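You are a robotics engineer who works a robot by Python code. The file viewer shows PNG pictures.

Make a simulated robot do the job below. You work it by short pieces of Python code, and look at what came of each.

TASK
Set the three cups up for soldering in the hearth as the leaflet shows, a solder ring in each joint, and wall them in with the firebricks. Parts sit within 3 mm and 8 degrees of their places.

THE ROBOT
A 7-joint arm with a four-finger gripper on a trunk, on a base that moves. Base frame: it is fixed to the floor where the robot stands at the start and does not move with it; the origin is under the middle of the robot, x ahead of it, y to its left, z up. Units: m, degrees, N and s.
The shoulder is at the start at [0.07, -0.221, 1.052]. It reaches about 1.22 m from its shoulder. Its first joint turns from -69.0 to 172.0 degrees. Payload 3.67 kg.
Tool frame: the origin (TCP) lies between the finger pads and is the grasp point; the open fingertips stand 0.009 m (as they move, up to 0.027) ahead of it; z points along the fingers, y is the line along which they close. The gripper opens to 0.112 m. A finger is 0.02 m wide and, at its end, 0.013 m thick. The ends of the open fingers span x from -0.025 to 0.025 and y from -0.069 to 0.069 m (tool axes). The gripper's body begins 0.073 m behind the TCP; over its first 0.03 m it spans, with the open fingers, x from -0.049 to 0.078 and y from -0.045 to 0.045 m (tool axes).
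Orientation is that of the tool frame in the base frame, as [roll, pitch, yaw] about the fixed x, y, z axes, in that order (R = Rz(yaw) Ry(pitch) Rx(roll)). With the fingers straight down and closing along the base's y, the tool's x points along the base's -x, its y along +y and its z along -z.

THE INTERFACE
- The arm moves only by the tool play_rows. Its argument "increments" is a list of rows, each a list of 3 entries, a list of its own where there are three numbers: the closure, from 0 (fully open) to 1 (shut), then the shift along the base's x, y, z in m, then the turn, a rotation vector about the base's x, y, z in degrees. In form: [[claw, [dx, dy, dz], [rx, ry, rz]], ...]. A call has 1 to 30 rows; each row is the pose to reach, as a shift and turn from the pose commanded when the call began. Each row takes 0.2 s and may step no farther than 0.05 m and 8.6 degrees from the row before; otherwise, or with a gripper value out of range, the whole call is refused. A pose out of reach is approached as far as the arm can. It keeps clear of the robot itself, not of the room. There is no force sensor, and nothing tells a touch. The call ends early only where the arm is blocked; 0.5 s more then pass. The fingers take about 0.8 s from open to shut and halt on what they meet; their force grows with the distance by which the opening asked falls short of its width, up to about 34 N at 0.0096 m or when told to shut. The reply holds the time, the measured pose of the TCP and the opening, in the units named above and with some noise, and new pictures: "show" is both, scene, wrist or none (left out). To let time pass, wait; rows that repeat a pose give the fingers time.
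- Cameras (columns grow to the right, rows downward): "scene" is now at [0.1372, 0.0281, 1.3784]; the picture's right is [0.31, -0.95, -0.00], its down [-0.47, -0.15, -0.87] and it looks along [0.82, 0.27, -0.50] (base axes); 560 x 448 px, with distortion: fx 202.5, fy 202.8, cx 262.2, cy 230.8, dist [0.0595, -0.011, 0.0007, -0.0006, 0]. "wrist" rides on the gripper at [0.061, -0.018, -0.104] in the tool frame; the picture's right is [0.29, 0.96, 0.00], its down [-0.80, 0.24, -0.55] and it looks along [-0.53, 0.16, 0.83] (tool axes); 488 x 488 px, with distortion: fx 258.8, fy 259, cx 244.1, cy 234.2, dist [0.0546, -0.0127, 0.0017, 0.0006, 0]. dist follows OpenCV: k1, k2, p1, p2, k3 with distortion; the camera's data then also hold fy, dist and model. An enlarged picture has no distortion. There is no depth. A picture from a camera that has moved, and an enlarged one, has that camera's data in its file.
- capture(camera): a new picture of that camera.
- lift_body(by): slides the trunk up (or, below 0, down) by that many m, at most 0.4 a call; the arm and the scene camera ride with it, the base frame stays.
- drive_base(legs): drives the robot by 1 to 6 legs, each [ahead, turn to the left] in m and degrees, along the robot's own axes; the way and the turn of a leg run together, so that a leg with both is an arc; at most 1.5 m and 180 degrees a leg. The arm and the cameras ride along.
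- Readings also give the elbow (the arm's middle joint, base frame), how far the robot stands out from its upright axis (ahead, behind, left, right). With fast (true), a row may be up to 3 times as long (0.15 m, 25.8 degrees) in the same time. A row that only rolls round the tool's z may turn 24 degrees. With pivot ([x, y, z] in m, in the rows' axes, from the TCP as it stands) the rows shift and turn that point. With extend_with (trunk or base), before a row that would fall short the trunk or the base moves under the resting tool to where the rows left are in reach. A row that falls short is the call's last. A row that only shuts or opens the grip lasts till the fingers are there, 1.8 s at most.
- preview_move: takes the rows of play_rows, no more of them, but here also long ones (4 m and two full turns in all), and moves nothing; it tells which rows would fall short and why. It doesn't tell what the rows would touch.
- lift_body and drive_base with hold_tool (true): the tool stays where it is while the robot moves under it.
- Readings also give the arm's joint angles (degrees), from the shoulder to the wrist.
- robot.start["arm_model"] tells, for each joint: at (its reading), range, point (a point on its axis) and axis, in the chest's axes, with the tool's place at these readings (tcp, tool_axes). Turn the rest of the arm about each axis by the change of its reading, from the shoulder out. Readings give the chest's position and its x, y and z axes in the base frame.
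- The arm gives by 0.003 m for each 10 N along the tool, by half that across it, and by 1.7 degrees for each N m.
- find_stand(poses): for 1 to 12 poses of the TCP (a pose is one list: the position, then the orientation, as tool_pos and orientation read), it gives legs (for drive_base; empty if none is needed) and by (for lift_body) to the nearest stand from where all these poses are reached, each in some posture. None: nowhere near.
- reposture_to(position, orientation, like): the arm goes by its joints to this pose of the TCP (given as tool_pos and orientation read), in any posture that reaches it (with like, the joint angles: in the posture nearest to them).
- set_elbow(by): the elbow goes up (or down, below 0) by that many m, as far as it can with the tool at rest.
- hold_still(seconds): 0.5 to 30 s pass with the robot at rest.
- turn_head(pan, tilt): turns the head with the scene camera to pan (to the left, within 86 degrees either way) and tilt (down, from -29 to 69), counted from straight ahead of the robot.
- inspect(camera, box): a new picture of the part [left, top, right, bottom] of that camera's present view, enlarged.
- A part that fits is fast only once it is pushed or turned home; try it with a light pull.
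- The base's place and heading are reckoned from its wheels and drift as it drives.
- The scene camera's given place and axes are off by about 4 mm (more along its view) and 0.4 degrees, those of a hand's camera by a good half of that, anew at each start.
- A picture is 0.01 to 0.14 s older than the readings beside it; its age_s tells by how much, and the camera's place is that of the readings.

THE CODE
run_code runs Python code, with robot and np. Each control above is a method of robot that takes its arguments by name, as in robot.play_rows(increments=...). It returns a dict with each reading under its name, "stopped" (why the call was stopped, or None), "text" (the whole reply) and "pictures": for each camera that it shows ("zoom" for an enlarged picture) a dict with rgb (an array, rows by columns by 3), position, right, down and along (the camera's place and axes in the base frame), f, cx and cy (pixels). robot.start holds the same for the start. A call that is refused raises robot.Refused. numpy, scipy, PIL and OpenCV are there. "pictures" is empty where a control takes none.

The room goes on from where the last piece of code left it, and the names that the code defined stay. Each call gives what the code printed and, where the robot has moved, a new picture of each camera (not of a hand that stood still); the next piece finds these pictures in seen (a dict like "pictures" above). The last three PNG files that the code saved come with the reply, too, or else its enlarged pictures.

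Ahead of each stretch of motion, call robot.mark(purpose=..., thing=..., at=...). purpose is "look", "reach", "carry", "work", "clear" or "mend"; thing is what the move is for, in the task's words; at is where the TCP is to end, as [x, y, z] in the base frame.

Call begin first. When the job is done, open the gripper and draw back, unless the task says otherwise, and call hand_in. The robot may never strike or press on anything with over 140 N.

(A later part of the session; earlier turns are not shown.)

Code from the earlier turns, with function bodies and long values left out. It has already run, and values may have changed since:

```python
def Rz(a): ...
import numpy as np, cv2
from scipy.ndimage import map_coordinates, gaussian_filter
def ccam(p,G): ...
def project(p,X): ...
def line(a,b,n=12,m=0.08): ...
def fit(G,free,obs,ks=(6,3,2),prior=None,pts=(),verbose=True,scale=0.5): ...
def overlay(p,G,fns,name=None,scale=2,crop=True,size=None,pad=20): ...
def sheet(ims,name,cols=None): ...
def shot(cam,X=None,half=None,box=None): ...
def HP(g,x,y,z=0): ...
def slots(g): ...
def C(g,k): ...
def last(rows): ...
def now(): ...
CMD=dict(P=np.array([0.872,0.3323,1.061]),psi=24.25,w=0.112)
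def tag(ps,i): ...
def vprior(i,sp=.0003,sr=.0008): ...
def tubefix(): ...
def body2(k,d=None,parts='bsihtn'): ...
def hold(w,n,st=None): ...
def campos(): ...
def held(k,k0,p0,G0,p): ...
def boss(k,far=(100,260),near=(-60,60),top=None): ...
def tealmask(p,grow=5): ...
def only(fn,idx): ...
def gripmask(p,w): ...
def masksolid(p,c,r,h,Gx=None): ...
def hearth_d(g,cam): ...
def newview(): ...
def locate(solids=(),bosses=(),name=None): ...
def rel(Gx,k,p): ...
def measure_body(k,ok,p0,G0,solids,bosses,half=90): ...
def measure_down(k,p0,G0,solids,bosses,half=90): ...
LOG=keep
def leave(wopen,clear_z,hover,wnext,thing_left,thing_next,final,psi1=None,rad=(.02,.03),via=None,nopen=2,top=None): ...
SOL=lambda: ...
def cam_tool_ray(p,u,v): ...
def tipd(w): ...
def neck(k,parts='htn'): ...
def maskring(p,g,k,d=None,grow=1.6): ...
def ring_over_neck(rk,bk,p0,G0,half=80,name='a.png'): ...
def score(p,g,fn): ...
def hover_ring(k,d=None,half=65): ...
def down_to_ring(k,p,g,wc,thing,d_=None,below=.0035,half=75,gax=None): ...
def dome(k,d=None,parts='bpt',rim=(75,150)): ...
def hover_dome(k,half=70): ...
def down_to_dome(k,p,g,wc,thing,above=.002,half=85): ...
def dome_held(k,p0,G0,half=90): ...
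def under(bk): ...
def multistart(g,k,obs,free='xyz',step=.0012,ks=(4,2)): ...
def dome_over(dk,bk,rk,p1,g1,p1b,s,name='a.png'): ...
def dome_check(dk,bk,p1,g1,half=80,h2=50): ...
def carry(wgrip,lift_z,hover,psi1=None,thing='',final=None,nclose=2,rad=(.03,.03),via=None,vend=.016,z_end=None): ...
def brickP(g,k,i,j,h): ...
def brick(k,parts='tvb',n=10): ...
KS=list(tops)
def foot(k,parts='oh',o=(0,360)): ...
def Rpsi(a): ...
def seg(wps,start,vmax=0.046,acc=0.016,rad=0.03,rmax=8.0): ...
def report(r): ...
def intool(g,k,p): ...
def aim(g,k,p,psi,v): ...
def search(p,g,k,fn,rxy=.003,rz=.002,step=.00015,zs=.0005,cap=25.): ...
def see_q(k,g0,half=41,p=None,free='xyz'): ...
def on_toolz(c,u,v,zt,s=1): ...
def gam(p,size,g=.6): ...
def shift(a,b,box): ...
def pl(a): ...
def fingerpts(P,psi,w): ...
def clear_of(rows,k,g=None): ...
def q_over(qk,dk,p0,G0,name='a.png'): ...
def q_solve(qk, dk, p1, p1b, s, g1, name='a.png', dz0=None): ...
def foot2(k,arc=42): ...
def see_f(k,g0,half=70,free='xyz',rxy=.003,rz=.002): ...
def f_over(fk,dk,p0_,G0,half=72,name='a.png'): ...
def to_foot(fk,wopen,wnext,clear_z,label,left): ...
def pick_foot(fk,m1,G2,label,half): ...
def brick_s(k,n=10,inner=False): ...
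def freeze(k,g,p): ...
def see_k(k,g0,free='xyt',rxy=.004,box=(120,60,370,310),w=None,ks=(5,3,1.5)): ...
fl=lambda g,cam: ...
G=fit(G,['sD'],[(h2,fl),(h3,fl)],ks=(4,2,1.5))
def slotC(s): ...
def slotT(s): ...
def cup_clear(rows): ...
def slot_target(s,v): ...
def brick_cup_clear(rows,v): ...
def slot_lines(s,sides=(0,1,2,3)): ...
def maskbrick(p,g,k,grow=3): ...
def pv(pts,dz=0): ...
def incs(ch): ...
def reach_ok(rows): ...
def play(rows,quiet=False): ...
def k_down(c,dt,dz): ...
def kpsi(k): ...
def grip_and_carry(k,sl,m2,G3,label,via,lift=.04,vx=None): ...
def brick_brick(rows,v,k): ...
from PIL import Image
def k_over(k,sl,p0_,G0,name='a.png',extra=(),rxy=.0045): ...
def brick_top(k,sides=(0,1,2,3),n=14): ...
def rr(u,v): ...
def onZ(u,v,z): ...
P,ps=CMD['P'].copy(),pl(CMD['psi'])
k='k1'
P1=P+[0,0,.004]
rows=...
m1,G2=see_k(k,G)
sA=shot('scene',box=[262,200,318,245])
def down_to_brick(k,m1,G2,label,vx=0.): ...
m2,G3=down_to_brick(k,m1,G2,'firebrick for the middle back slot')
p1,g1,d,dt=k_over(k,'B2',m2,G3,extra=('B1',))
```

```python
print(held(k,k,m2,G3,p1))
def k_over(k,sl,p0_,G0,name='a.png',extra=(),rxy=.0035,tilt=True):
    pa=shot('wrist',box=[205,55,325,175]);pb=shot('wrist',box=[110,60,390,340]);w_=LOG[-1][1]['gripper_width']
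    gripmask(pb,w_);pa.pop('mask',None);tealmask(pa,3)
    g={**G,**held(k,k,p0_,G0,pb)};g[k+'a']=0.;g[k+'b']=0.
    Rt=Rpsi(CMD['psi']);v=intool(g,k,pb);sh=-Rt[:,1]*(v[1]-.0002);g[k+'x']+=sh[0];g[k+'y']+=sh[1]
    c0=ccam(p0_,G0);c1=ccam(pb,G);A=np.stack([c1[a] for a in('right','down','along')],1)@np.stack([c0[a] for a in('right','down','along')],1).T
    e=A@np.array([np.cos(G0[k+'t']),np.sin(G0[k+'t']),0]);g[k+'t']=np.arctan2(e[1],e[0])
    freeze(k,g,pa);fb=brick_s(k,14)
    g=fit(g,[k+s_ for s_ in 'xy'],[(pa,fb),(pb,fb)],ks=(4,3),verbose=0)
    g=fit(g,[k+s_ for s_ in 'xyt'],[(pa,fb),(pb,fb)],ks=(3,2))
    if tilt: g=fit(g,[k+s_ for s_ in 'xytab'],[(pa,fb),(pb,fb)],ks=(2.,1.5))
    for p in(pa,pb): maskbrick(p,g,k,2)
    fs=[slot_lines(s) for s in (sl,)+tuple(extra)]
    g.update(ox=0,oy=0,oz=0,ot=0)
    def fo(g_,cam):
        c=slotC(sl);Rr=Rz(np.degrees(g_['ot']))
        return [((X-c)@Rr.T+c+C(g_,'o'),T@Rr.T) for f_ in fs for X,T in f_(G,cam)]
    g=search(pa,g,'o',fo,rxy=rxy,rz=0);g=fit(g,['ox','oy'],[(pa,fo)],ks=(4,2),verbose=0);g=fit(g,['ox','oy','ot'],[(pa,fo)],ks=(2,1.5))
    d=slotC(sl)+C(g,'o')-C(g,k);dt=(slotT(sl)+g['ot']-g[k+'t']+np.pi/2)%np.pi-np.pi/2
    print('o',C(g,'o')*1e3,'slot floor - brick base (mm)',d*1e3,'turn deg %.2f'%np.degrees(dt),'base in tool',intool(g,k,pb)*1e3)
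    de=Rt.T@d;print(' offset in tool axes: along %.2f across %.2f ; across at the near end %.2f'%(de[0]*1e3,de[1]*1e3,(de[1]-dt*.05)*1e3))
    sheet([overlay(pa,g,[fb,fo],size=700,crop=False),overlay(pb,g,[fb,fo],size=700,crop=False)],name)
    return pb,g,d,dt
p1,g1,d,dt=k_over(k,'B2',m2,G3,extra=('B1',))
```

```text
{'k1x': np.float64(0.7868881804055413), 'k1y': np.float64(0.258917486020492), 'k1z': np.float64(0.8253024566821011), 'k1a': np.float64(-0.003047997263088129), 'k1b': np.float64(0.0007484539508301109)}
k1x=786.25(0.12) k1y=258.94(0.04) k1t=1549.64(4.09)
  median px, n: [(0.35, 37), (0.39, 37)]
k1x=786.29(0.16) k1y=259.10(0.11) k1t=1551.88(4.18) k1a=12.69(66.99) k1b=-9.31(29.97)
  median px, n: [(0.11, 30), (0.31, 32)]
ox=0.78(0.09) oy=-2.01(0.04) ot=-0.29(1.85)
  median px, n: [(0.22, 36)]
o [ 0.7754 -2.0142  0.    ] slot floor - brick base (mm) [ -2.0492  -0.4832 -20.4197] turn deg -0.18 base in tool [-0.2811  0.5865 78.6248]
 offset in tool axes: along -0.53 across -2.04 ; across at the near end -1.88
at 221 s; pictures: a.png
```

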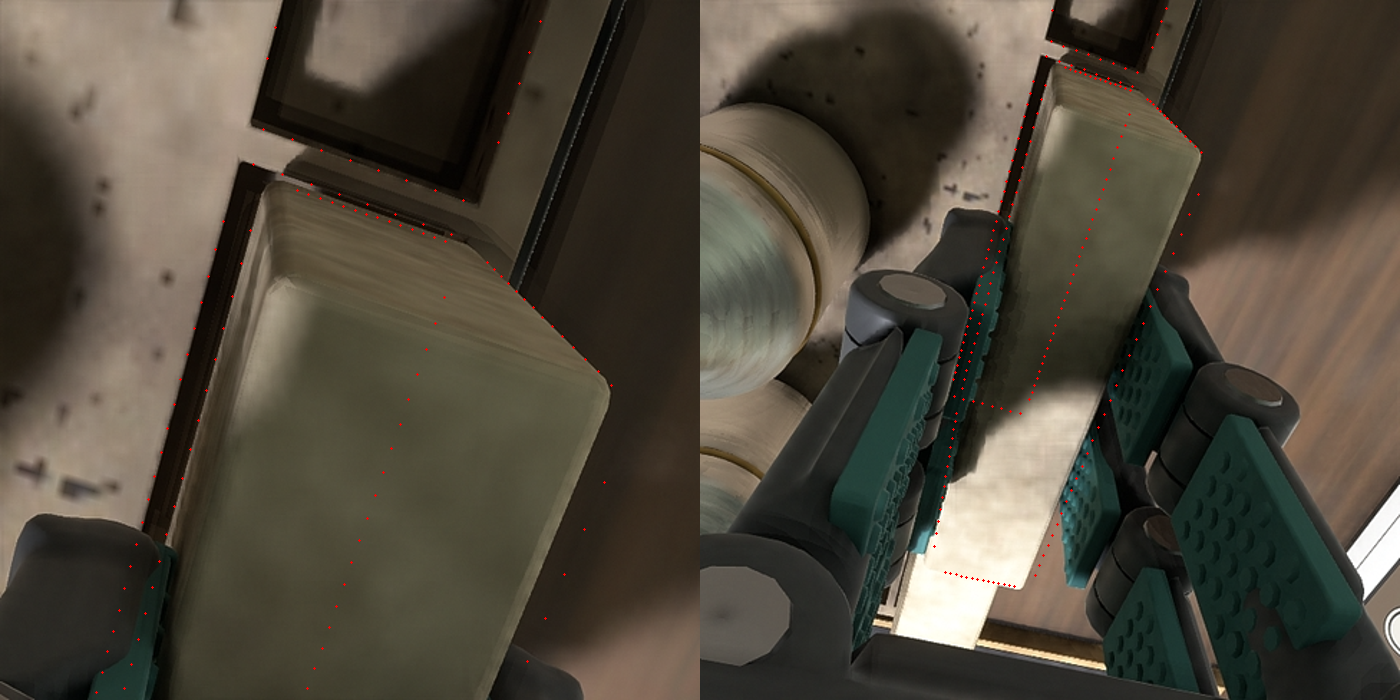

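```python
pa=shot('wrist',box=[205,55,325,175]);pb=shot('wrist',box=[110,60,390,340]);gripmask(pb,.0242);tealmask(pa,3)
fb=brick_s(k,14)
best=None
for a0 in(-.02,-.01,0):
  for dx in (-.0007,0):
    g=dict(g1);g[k+'a']=a0;g[k+'b']=-.005;g[k+'x']+=dx
    g=fit(g,[k+s_ for s_ in 'xytab'],[(pa,fb),(pb,fb)],ks=(6,4,2.5,1.5),verbose=0)
    sc=score(pa,g,fb)+score(pb,g,fb);print(a0,dx,[round(g[k+s]*1e3,2) for s in 'xytab'],round(sc,1))
    if best is None or sc>best[0]: best=(sc,g)
g=best[1]
print((slotC('B2')+C(g1,'o')-C(g,k))*1e3,np.degrees(slotT('B2')+g1['ot']-g[k+'t']),intool(g,k,pb)*1e3, C(g,k)-np.array(pb['position']),C(g1,k)-np.array(p1['position']),np.array(pb['position'])-p1['position'])
sheet([overlay(pa,g,[fb],size=700,crop=False),overlay(pb,g,[fb],size=700,crop=False)],'a.png')
```

```text
-0.02 -0.0007 [np.float64(786.3), np.float64(259.49), np.float64(1550.85), np.float64(-25.18), np.float64(-0.15)] 58.7
-0.02 0 [np.float64(786.28), np.float64(259.51), np.float64(1550.48), np.float64(-12.87), np.float64(-5.83)] 61.2
-0.01 -0.0007 [np.float64(786.28), np.float64(259.51), np.float64(1550.47), np.float64(-12.87), np.float64(-5.83)] 61.2
-0.01 0 [np.float64(786.28), np.float64(259.51), np.float64(1550.48), np.float64(-12.87), np.float64(-5.83)] 61.2
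0 -0.0007 [np.float64(786.28), np.float64(259.51), np.float64(1550.48), np.float64(-12.87), np.float64(-5.83)] 61.2
0 0 [np.float64(786.28), np.float64(259.51), np.float64(1550.48), np.float64(-12.87), np.float64(-5.83)] 61.2
[ -2.0342  -0.889  -20.4197] -0.10309301879571435 [ 0.1243  0.5626 78.6248] [ 0.0181 -0.0614 -0.1818] [ 0.0181 -0.0618 -0.1818] [0. 0. 0.]
at 221 s; pictures: a.png
```

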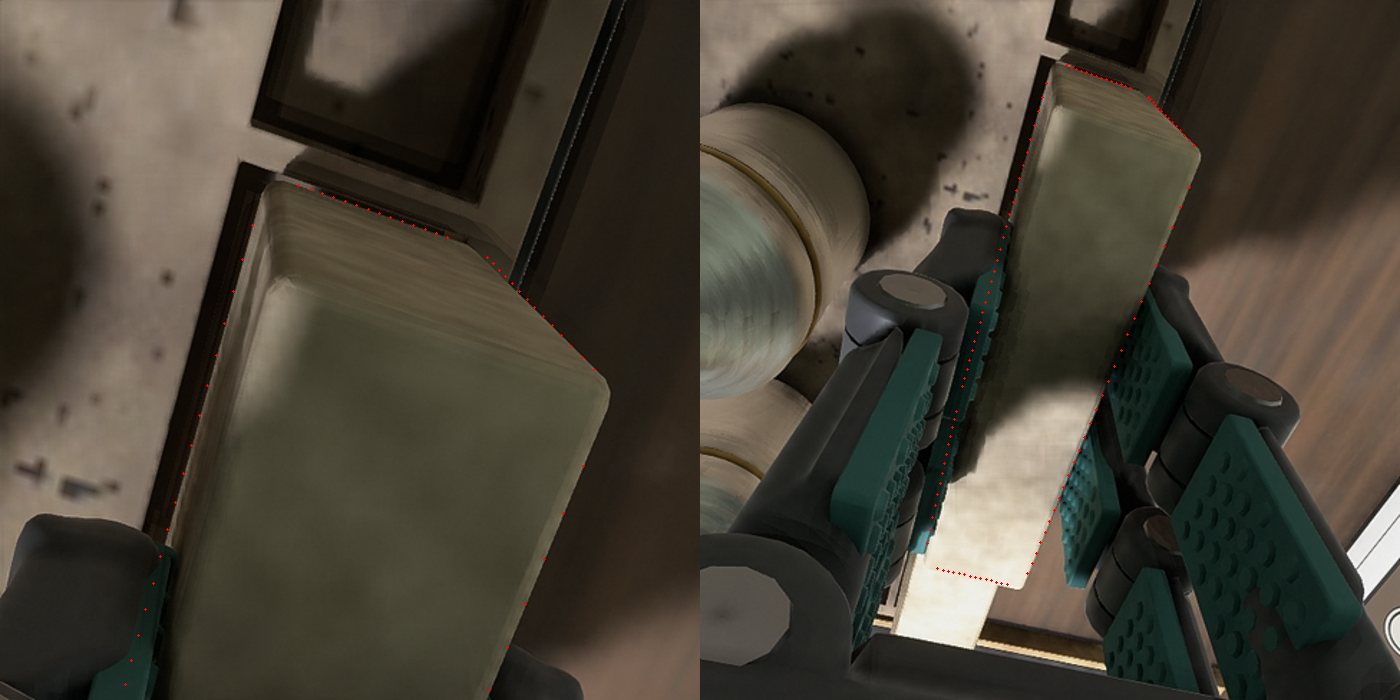

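```python
P=CMD['P'].copy()
robot.mark(purpose='carry',thing='firebrick into the middle back slot',at=[float(P[0]-.0018),float(P[1]-.0006),float(P[2]-.0196)])
r=k_down([-.0018,-.0006],-.001,-.0196)
def seat_check(k,sl,box):
    g=dict(G);c=slotC(sl);g.update({k+'x':c[0],k+'y':c[1],k+'z':c[2],k+'t':slotT(sl),k+'a':0,k+'b':0})
    pa=shot('wrist',box=[205,55,325,175]);sA=shot('scene',box=box)
    sheet([Image.fromarray(pa['rgb']).resize((640,640),Image.BICUBIC),overlay(sA,g,[brick_top(k)],size=800,crop=False)],'a.png');return g
gk=seat_check(k,'B2',[232,200,288,245])
```

```text
t 223.0 cmd [0.7835 0.2594 0.8835] psi [-91.3079   0.       0.    ] | read-cmd mm [-1.   0.8  1.1] deg [-0.1   0.1   0.01] | width 0.0242 asked 0.0140 | q [151.7, -11.7, -21.7, 128.2, 37.4, -34.2, 68.6]
at 223 s; pictures: scene, wrist, a.png
```

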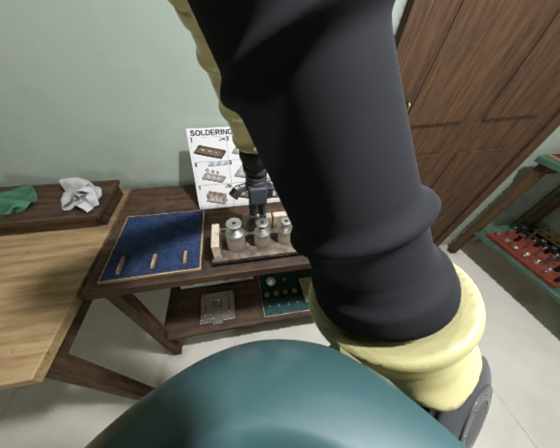

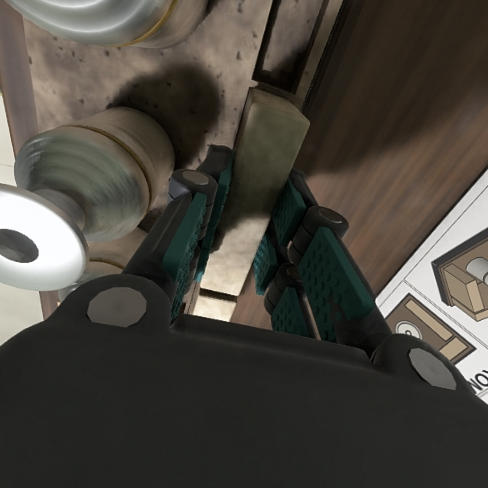

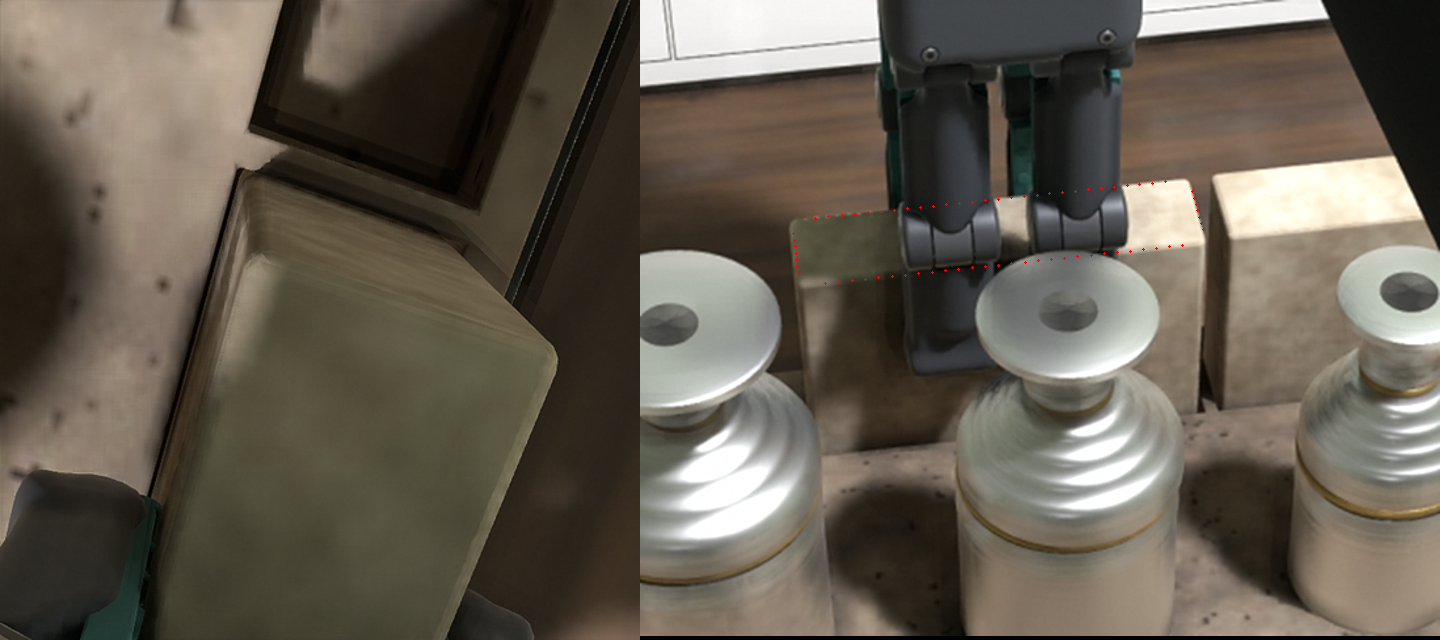

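```python
G.update({kk:gk[kk] for kk in gk if kk.startswith('k1')})
P,ps=CMD['P'].copy(),pl(CMD['psi'])
k='k4';pk=kpsi(k);print(pk);VX=.008
hov=np.array([G[k+'x']-.0005,G[k+'y']-.001,.926])-Rpsi(pk)[:,0]*VX
robot.mark(purpose='reach',thing='next firebrick (for the left back slot)',at=[float(x) for x in hov])
rows=hold(.030,2)+seg([(P+[0,0,.008],ps,.030,.012),(P+[0,0,.03],ps,.030,.02),(np.r_[P[:2]+[.003,-.006],.942],ps,.032),(np.r_[hov[:2],.95],pk,.040),(hov+[0,0,.006],pk,.040,.02),(hov,pk,.040,.008)],(P,ps,.030),rad=[.002,.004,.02,.018,.002])
cl=[clear_of(rows[5:],o) for o in KS]
print(len(rows),cup_clear(rows),cl);assert cup_clear(rows)>5 and min(cl)>5
r=play(rows)
m1,G2=see_k(k,G)
sA=shot('scene',box=[232,200,288,245])
sheet([overlay(m1,G2,[brick_s(k)],size=700,crop=False),overlay(sA,G,[brick_top('k1'),brick_top('k2')],size=800,crop=False)],'a.png')
```

```text
(np.float64(-80.91640226978981), 0, 0)
16 17.2 [np.float64(37.0), np.float64(37.0), np.float64(152.5), np.float64(17.5), np.float64(35.5)]
t 226.9 cmd [ 0.8343 -0.1194  0.926 ] psi [-80.9164   0.       0.    ] | read-cmd mm [-0.2  0.1  1.9] deg [-0.08 -0.11  0.12] | width 0.0399 asked 0.0400 | q [156.6, 16.8, -51.0, 112.8, 12.6, -40.2, 42.9]
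k4x=833.18(0.06) k4y=-112.09(0.07) k4t=1725.13(1.98)
  median px, n: [(0.13, 62)]
base in tool [  8.1801   0.0125 117.6267] yaw to tool deg 0.24 score 53.41117137174044
at 227 s; pictures: scene, wrist, a.png
```

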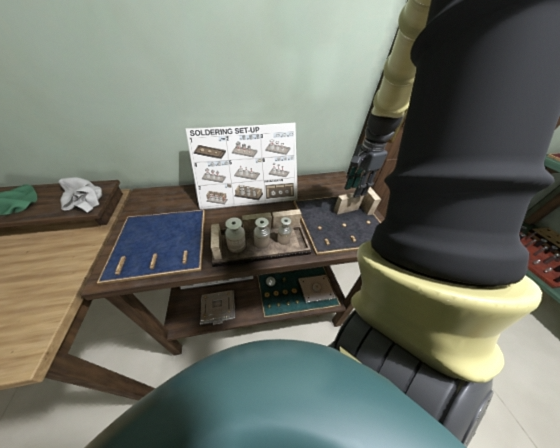

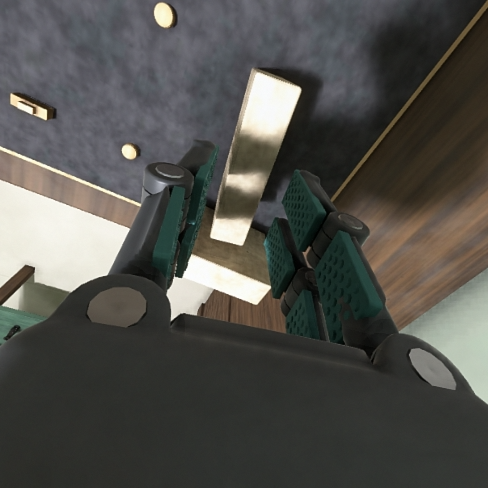

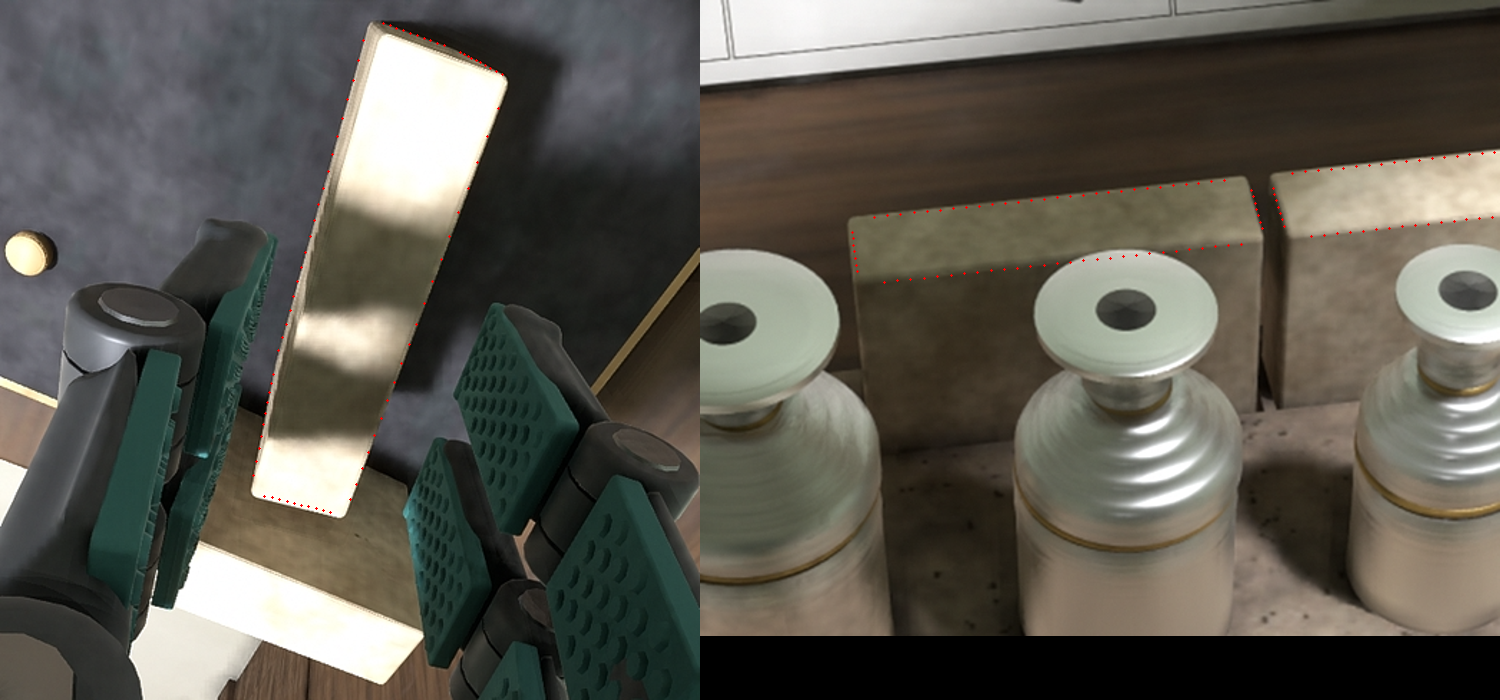

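```python
def down_to_brick(k,m1,G2,label,vx=0.,off=(0,0)):
    psi=(np.degrees(G2[k+'t'])+.1,0,0) if abs(G2[k+'t'])<.8 else (np.degrees(G2[k+'t'])-180+.1,0,0)
    v=np.array([vx,0,.079]);t=aim(G2,k,m1,psi,v);w=CMD['w'];print(t);t[2]=.8881;t[:2]+=off
    robot.mark(purpose='reach',thing=label,at=[float(x) for x in t])
    play(seg([(t+[0,0,.015],psi,w,.016),(t,psi,w,.012)],now(),rad=.003,acc=.012))
    m2,G3=see_k(k,G2,box=(110,40,390,320),rxy=.003);e=intool(G3,k,m2)-v;print(e*1e3)
    assert abs(e[1])<.002 and abs(e[0])<.003
    return m2,G3
m2,G3=down_to_brick(k,m1,G2,'firebrick for the left back slot',vx=VX,off=(.0004,0))
sheet([overlay(m2,G3,[brick_s(k)],size=700,crop=False)],'a.png')
```

```text
[ 0.8342 -0.1192  0.8874]
t 228.2 cmd [ 0.8346 -0.1192  0.8881] psi [-81.0572   0.       0.    ] | read-cmd mm [0.3 0.8 1.2] deg [-0.08 -0.11  0.26] | width 0.0399 asked 0.0400 | q [154.4, 19.2, -49.7, 113.6, 13.3, -36.3, 42.5]
k4x=831.40(0.09) k4y=-112.12(0.06) k4t=1725.21(2.84)
  median px, n: [(0.33, 46)]
base in tool [ 6.8871 -0.557  80.1266] yaw to tool deg 0.10 score 25.86721015086787
[-1.1129 -0.557   1.1266]
at 228 s; pictures: scene, wrist, a.png
```

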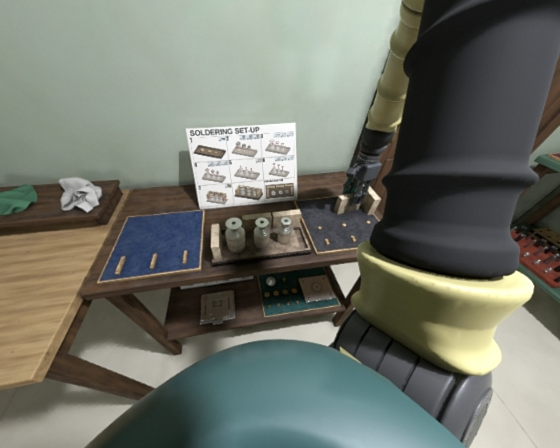

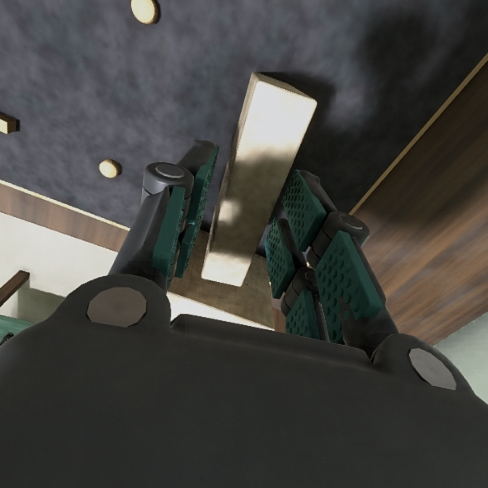

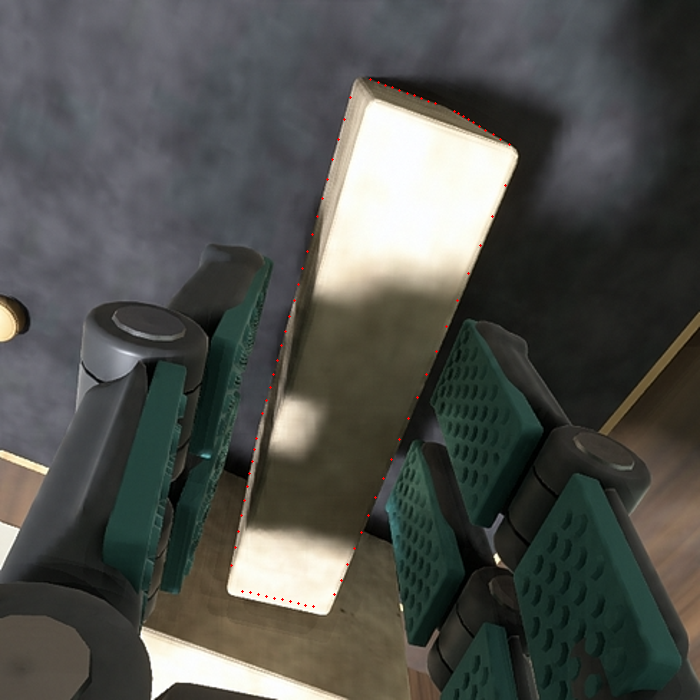

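```python
fb=brick_s(k)
g=fit(dict(G3),[k+s for s in 'xyzt'],[(m2,fb)],ks=(6,4,2,1.5));print(intool(g,k,m2)*1e3,score(m2,g,fb))
if score(m2,g,fb)>score(m2,G3,fb) and abs(intool(g,k,m2)[2]-.079)<.002: G3=g
def slot_target(s,v):
    psi=(np.degrees(slotT(s))-(180 if s[0]=='B' else 0),0,0)
    return slotC(s)-Rpsi(psi)@v+([.0007,-.0016,0] if s[0]=='B' else [.0014,-.001,0]),psi
r=grip_and_carry(k,'B1',m2,G3,'firebrick to the left back slot',via=lambda hv:[np.array([.845,.05,.945]),np.array([.845,hv[1]-.04,.945]),np.array([hv[0]+.032,hv[1]+.004,.945]),np.array([hv[0]+.003,hv[1]+.002,.94])],lift=.04)
pa=shot('wrist',box=[205,40,325,160]);pb=shot('wrist',box=[110,40,390,320])
sheet([Image.fromarray(pa['rgb']).resize((700,700),Image.BICUBIC),Image.fromarray(pb['rgb']).resize((700,700),Image.BICUBIC)],'a.png')
```

```text
k4x=831.14(0.12) k4y=-112.12(0.06) k4z=810.75(0.57) k4t=1725.66(2.25)
  median px, n: [(0.18, 46)]
[ 6.928  -0.8186 78.673 ] 37.449541073307145
20 finger-cup 14.6 brick-cup 31.3 brick-brick [4.9, 36.6, 4.0, 18.0] finger-brick [np.float64(22.0), np.float64(49.1), np.float64(9.5), np.float64(31.9)]
t 232.9 cmd [0.7863 0.3574 0.9031] psi [-91.2506   0.       0.    ] | read-cmd mm [0.1 1.5 1.9] deg [0.   0.   0.25] | width 0.024 asked 0.0140 | q [154.4, -13.3, -10.9, 123.5, 28.8, -36.3, 87.0]
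at 233 s; pictures: scene, wrist, a.png
```

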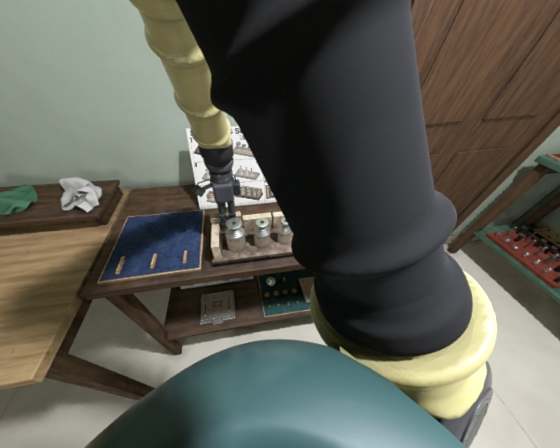

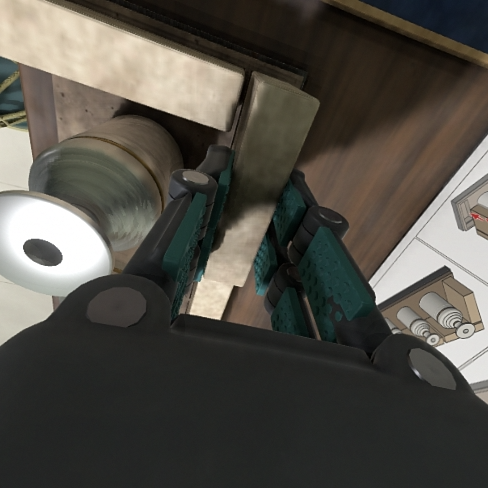

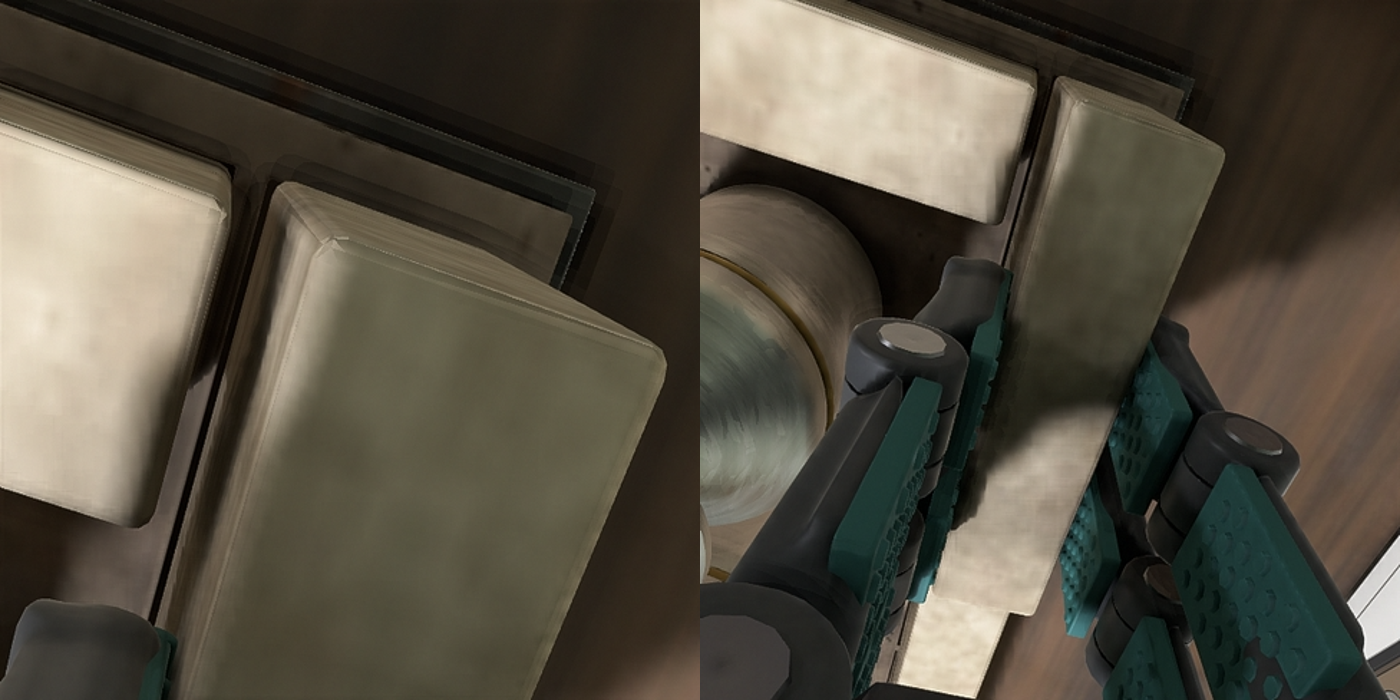

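```python
w_=.024;gripmask(pb,w_);tealmask(pa,3)
g={**G,**held(k,k,m2,G3,pb)};g[k+'a']=-.005;g[k+'b']=-.005
Rt=Rpsi(CMD['psi']);v=intool(g,k,pb);sh=-Rt[:,1]*(v[1]-.0001);g[k+'x']+=sh[0];g[k+'y']+=sh[1];g[k+'t']=slotT('B1')
freeze(k,g,pa);fb=brick_s(k,14)
g=fit(g,[k+s_ for s_ in 'xy'],[(pa,fb),(pb,fb)],ks=(5,3),verbose=0)
g=fit(g,[k+s_ for s_ in 'xytab'],[(pa,fb),(pb,fb)],ks=(5,3,2.,1.5))
print(intool(g,k,pb)*1e3)
def outer(g_,cam):
    A,B=g_['hA'],g_['hB'];P=[HP(g_,A,0.05),HP(g_,A,B),HP(g_,-A,B)]
    return [line(P[0],P[1],40,.02),line(P[1],P[2],50,.02)]
pg=dict(pa);pg['rgb']=gam(pa['rgb'],.55) if not isinstance(gam(pa['rgb'],.55),Image.Image) else np.array(gam(pa['rgb'],.55))
sheet([overlay(pg,g,[fb,slot_lines('B1'),slot_lines('SL'),outer,brick_top('k3')],size=900,crop=False),Image.fromarray(pg['rgb']).resize((900,900),Image.BICUBIC)],'a.png')
```

```text
k4x=786.15(0.08) k4y=366.16(0.03) k4t=1550.98(2.75) k4a=11.87(0.90) k4b=-1.57(1.01)
  median px, n: [(0.16, 47), (0.2, 46)]
[ 7.5559 -0.3274 78.7284]
Traceback (most recent call last):
  File "code139", line 11, in <module>
    pg=dict(pa);pg['rgb']=gam(pa['rgb'],.55) if not isinstance(gam(pa['rgb'],.55),Image.Image) else np.array(gam(pa['rgb'],.55))
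                                                               ~~~^^^^^^^^^^^^^^^
  File "code77", line 3, in gam
    im=Image.fromarray(p['rgb']);im=im.resize((size,int(size*im.height/im.width)),Image.BICUBIC);a=np.asarray(im).astype(float);return Image.fromarray((255*(a/255)**g).astype(np.uint8))
                       ~^^^^^^^
IndexError: only integers, slices (`:`), ellipsis (`...`), numpy.newaxis (`None`) and integer or boolean arrays are valid indices
at 233 s; pictures: none, as the robot has not moved
```

```python
pg=dict(pa);pg['rgb']=(255*(pa['rgb']/255.)**.55).astype(np.uint8)
sheet([overlay(pg,g,[fb,slot_lines('B1'),slot_lines('SL'),outer,brick_top('k3')],size=900,crop=False),Image.fromarray(pg['rgb']).resize((900,900),Image.BICUBIC)],'a.png')
print(slotC('B1'),C(g,k))
```

```text
[0.7858 0.3658 0.8049] [0.7861 0.3662 0.8253]
at 233 s; pictures: a.png
```

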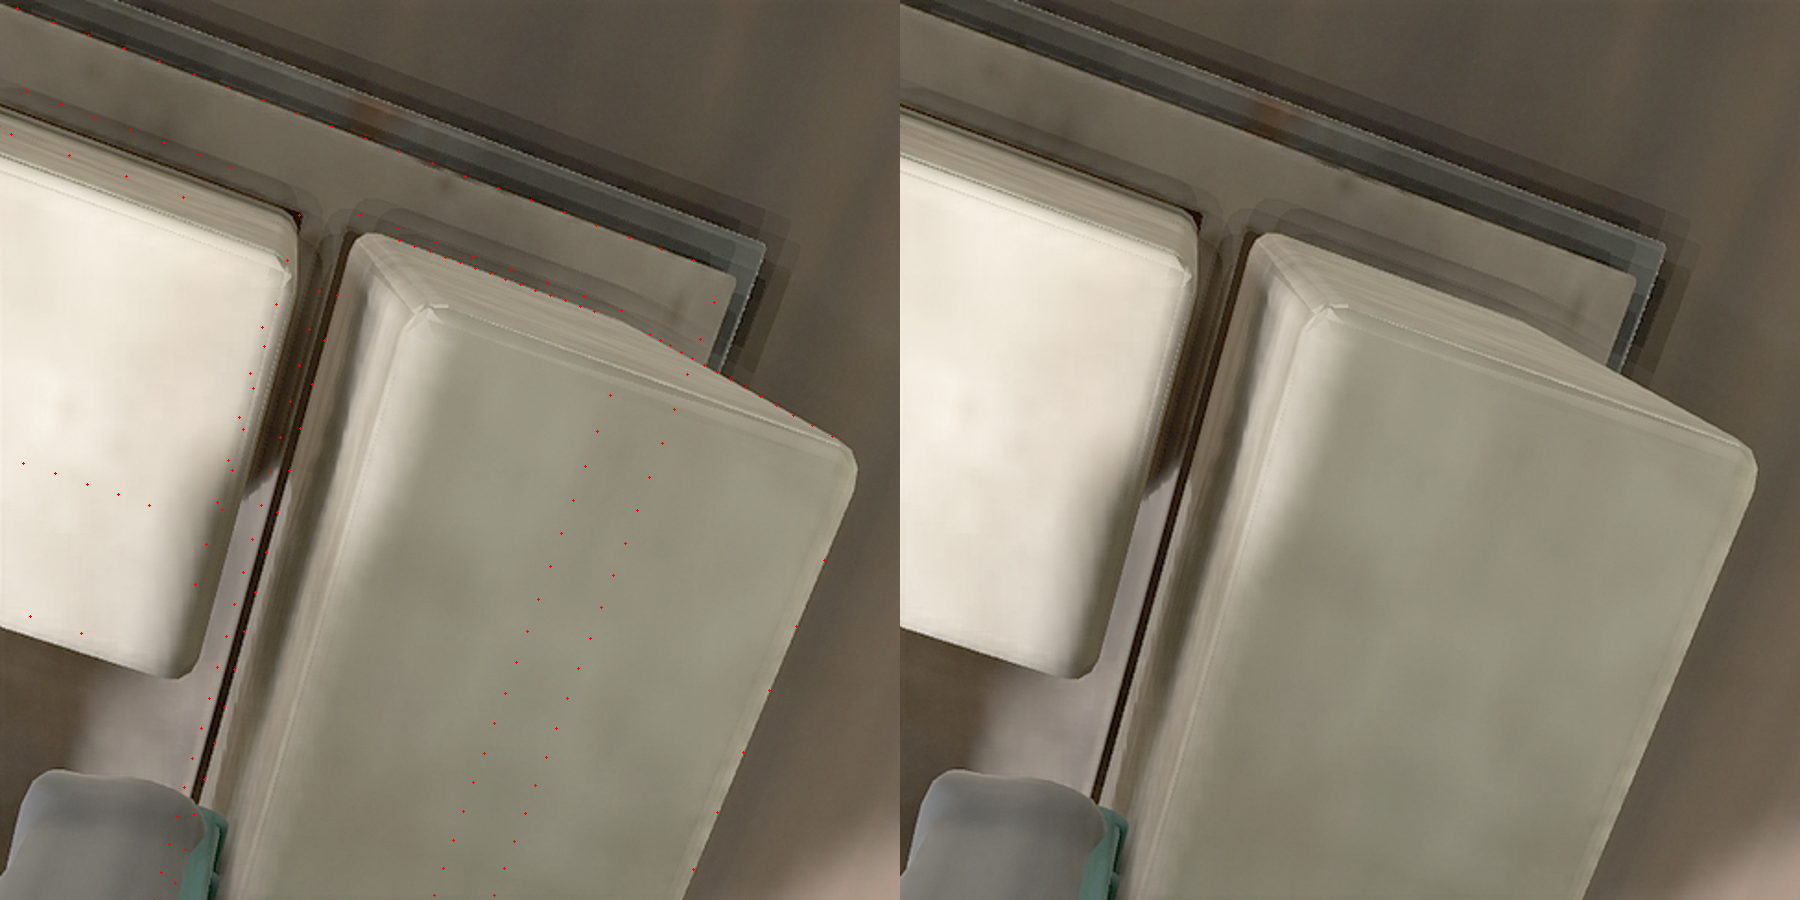

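```python
def fo(g_,cam):
    S=slots(G);x,y,a,b=S['SL'];x2,y2,a2,b2=S['B1']
    L=[line(HP(G,x+a-.03,y+b),HP(G,x+a,y+b),30,.03),line(HP(G,x2-a2,y2+b2-.045),HP(G,x2-a2,y2+b2-.02),25,.03)]
    return [(X+C(g_,'o'),T) for X,T in L]
g.update(ox=.0007,oy=-.002,oz=0)
pa2={kk:vv for kk,vv in pg.items() if not kk.startswith('_') and kk not in('g','gx','gy')};print(pa2.keys())
h=fit(g,['ox','oy'],[(pa,fo)],ks=(2.5,1.5))
print((slotC('B1')+C(h,'o')-C(g,k))*1e3,np.degrees(slotT('B1')-g[k+'t']))
def fall(g_,cam): return [(X+C(g_,'o'),T) for f_ in(slot_lines('B1'),slot_lines('SL'),brick_top('k3')) for X,T in f_(G,cam)]
pgb=dict(pb);pgb['rgb']=(255*(pb['rgb']/255.)**.7).astype(np.uint8)
def fall2(g_,cam): return [(X+C(g_,'o'),T) for f_ in(slot_lines('B1'),brick_top('k1'),brick_top('k3')) for X,T in f_(G,cam)]
sheet([overlay(pg,h,[fo,fall],size=900,crop=False),overlay(pgb,h,[fall2,fb],size=900,crop=False)],'a.png')
```

```text
dict_keys(['position', 'right', 'down', 'along', 'f', 'cx', 'cy', 'age_s', 'rgb', 'kind', 'mask'])
ox=0.56(0.03) oy=-2.07(0.03)
  median px, n: [(0.07, 50)]
[  0.1784  -2.4717 -20.4161] -0.1150175978856017
at 233 s; pictures: a.png
```

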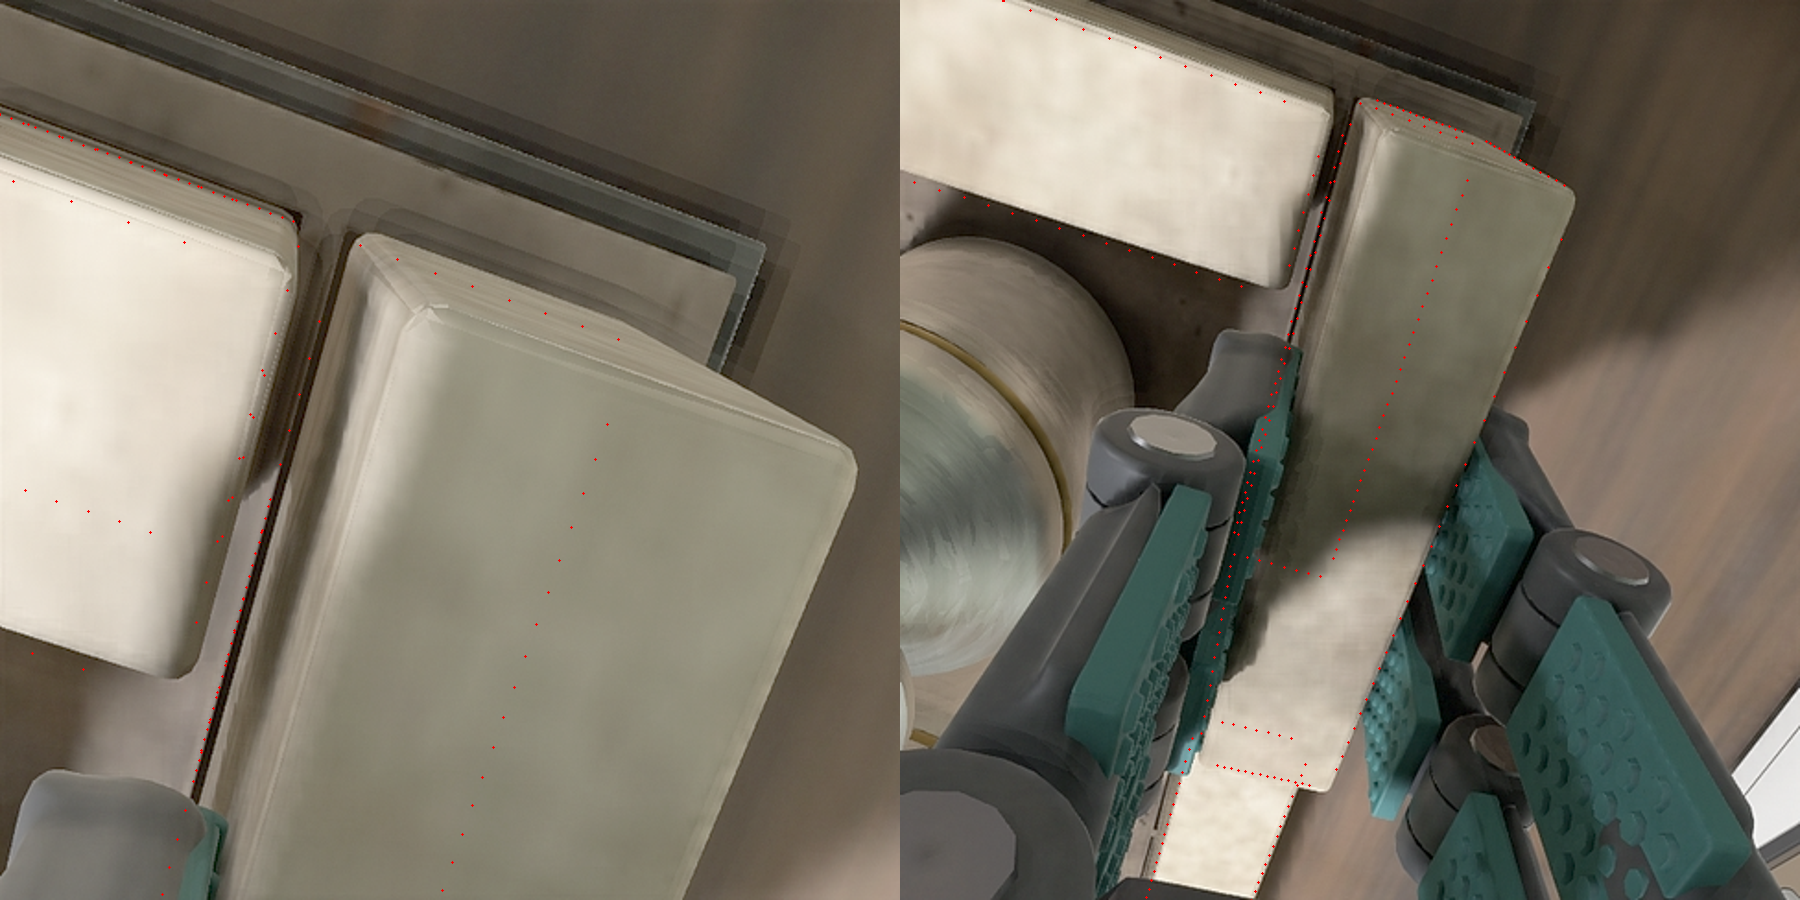

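```python
z=shot('wrist',box=[212,42,292,122])
cam=ccam(z,G);im=z['rgb'].astype(float).mean(2)
S=slots(G);x,y,a,b=S['SL'];x2,y2,a2,b2=S['B1']
def prof(P0,P1,dirn,offs):
    o=[]
    for s in offs:
        X=np.linspace(P0,P1,40)+dirn*s;u=project(cam,X);o.append(map_coordinates(im,[u[:,1],u[:,0]],order=1).mean())
    return np.array(o)
ex=HP(G,1,0)-HP(G,0,0);ey=HP(G,0,1)-HP(G,0,0)
offs=np.arange(-.0035,.00101,.00025)
print('SL outer',[(round(s*1e3,2),int(v)) for s,v in zip(offs,prof(HP(G,x+a-.018,y+b),HP(G,x+a-.003,y+b),ey,offs))])
print('B1 corner',[(round(s*1e3,2),int(v)) for s,v in zip(offs,prof(HP(G,x2-a2+.0008,y2+b2),HP(G,x2-a2+.0013,y2+b2),ey,offs))])
offs2=np.arange(-.001,.00301,.00025)
print('B1 front',[(round(s*1e3,2),int(v)) for s,v in zip(offs2,prof(HP(G,x2-a2,y2+b2-.032),HP(G,x2-a2,y2+b2-.025),ex,offs2))])
print(np.array(z['position'])-pa['position'])
c=Image.fromarray((255*np.clip(z['rgb']/140.,0,1)**.7).astype(np.uint8)).crop((100,90,340,250)).resize((1440,960),Image.BICUBIC);c.save('a.png')
```

```text
SL outer [(np.float64(-3.5), 80), (np.float64(-3.25), 78), (np.float64(-3.0), 82), (np.float64(-2.75), 79), (np.float64(-2.5), 79), (np.float64(-2.25), 75), (np.float64(-2.0), 48), (np.float64(-1.75), 39), (np.float64(-1.5), 16), (np.float64(-1.25), 17), (np.float64(-1.0), 19), (np.float64(-0.75), 22), (np.float64(-0.5), 23), (np.float64(-0.25), 32), (np.float64(-0.0), 32), (np.float64(0.25), 32), (np.float64(0.5), 32), (np.float64(0.75), 33), (np.float64(1.0), 33)]
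B1 corner [(np.float64(-3.5), 7), (np.float64(-3.25), 7), (np.float64(-3.0), 7), (np.float64(-2.75), 8), (np.float64(-2.5), 8), (np.float64(-2.25), 9), (np.float64(-2.0), 8), (np.float64(-1.75), 9), (np.float64(-1.5), 8), (np.float64(-1.25), 20), (np.float64(-1.0), 21), (np.float64(-0.75), 29), (np.float64(-0.5), 32), (np.float64(-0.25), 35), (np.float64(-0.0), 38), (np.float64(0.25), 39), (np.float64(0.5), 39), (np.float64(0.75), 39), (np.float64(1.0), 39)]
B1 front [(np.float64(-1.0), 68), (np.float64(-0.75), 69), (np.float64(-0.5), 71), (np.float64(-0.25), 73), (np.float64(0.0), 78), (np.float64(0.25), 81), (np.float64(0.5), 68), (np.float64(0.75), 7), (np.float64(1.0), 4), (np.float64(1.25), 4), (np.float64(1.5), 19), (np.float64(1.75), 75), (np.float64(2.0), 72), (np.float64(2.25), 59), (np.float64(2.5), 40), (np.float64(2.75), 27), (np.float64(3.0), 20)]
[0. 0. 0.]
at 233 s; pictures: a.png
```

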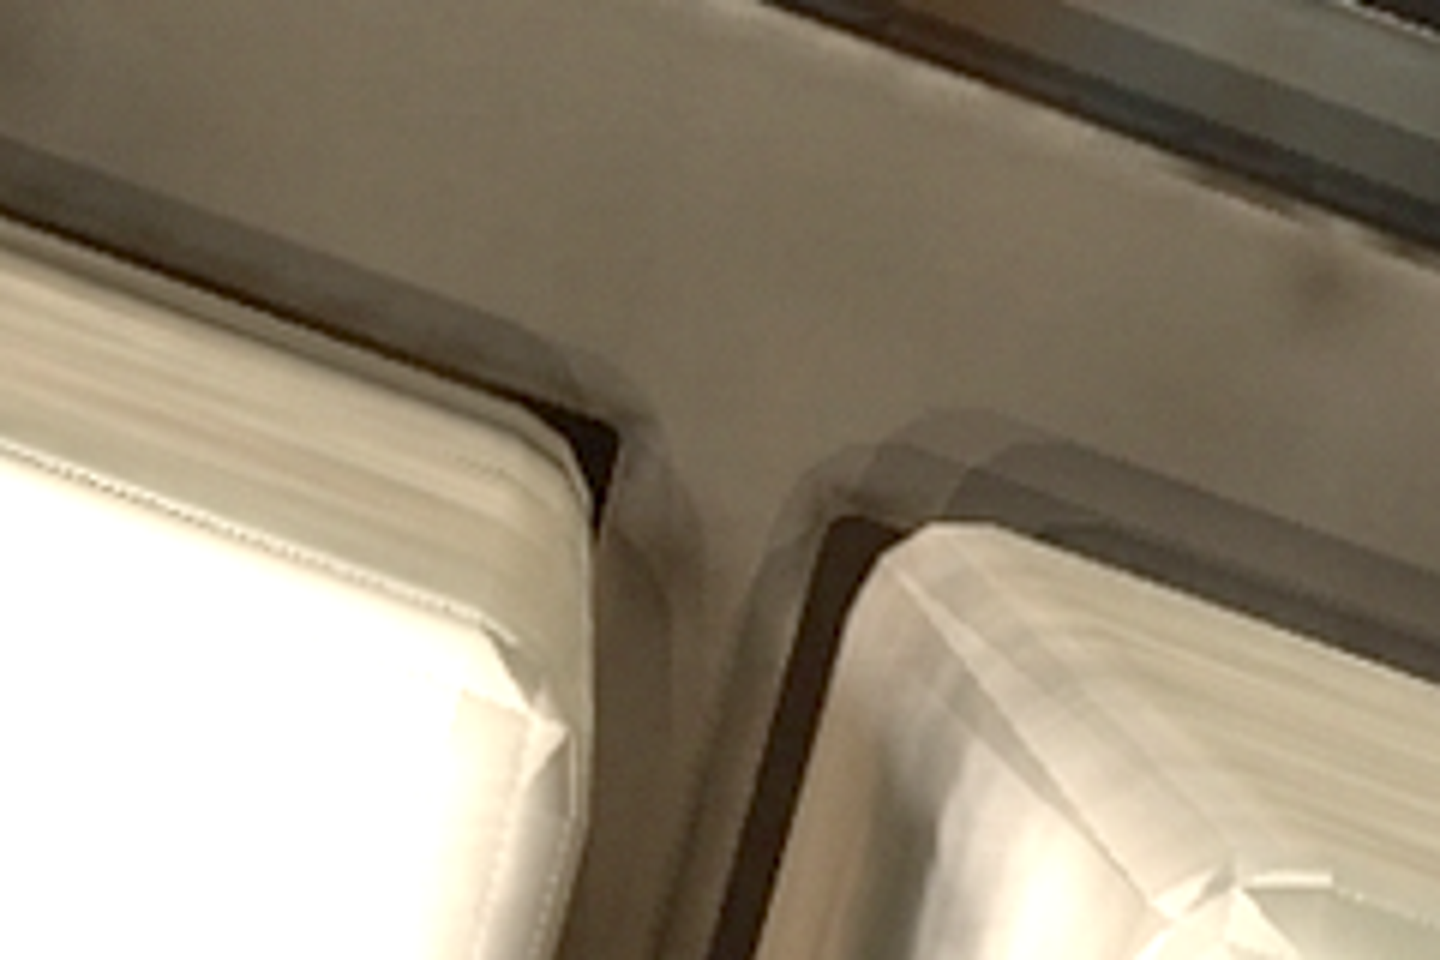

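```python
P=CMD['P'].copy()
robot.mark(purpose='carry',thing='firebrick into the left back slot',at=[float(P[0]+.0005),float(P[1]-.0016),float(P[2]-.0196)])
r=k_down([.0005,-.0016],-.001,-.0196)
gk=seat_check(k,'B1',[203,203,259,248])
```

```text
t 234.4 cmd [0.7868 0.3558 0.8835] psi [-91.3079   0.       0.    ] | read-cmd mm [-1.3  2.4  1. ] deg [-0.   -0.1   0.31] | width 0.024 asked 0.0140 | q [152.6, -12.6, -10.5, 124.0, 29.5, -33.7, 86.3]
at 234 s; pictures: scene, wrist, a.png
```

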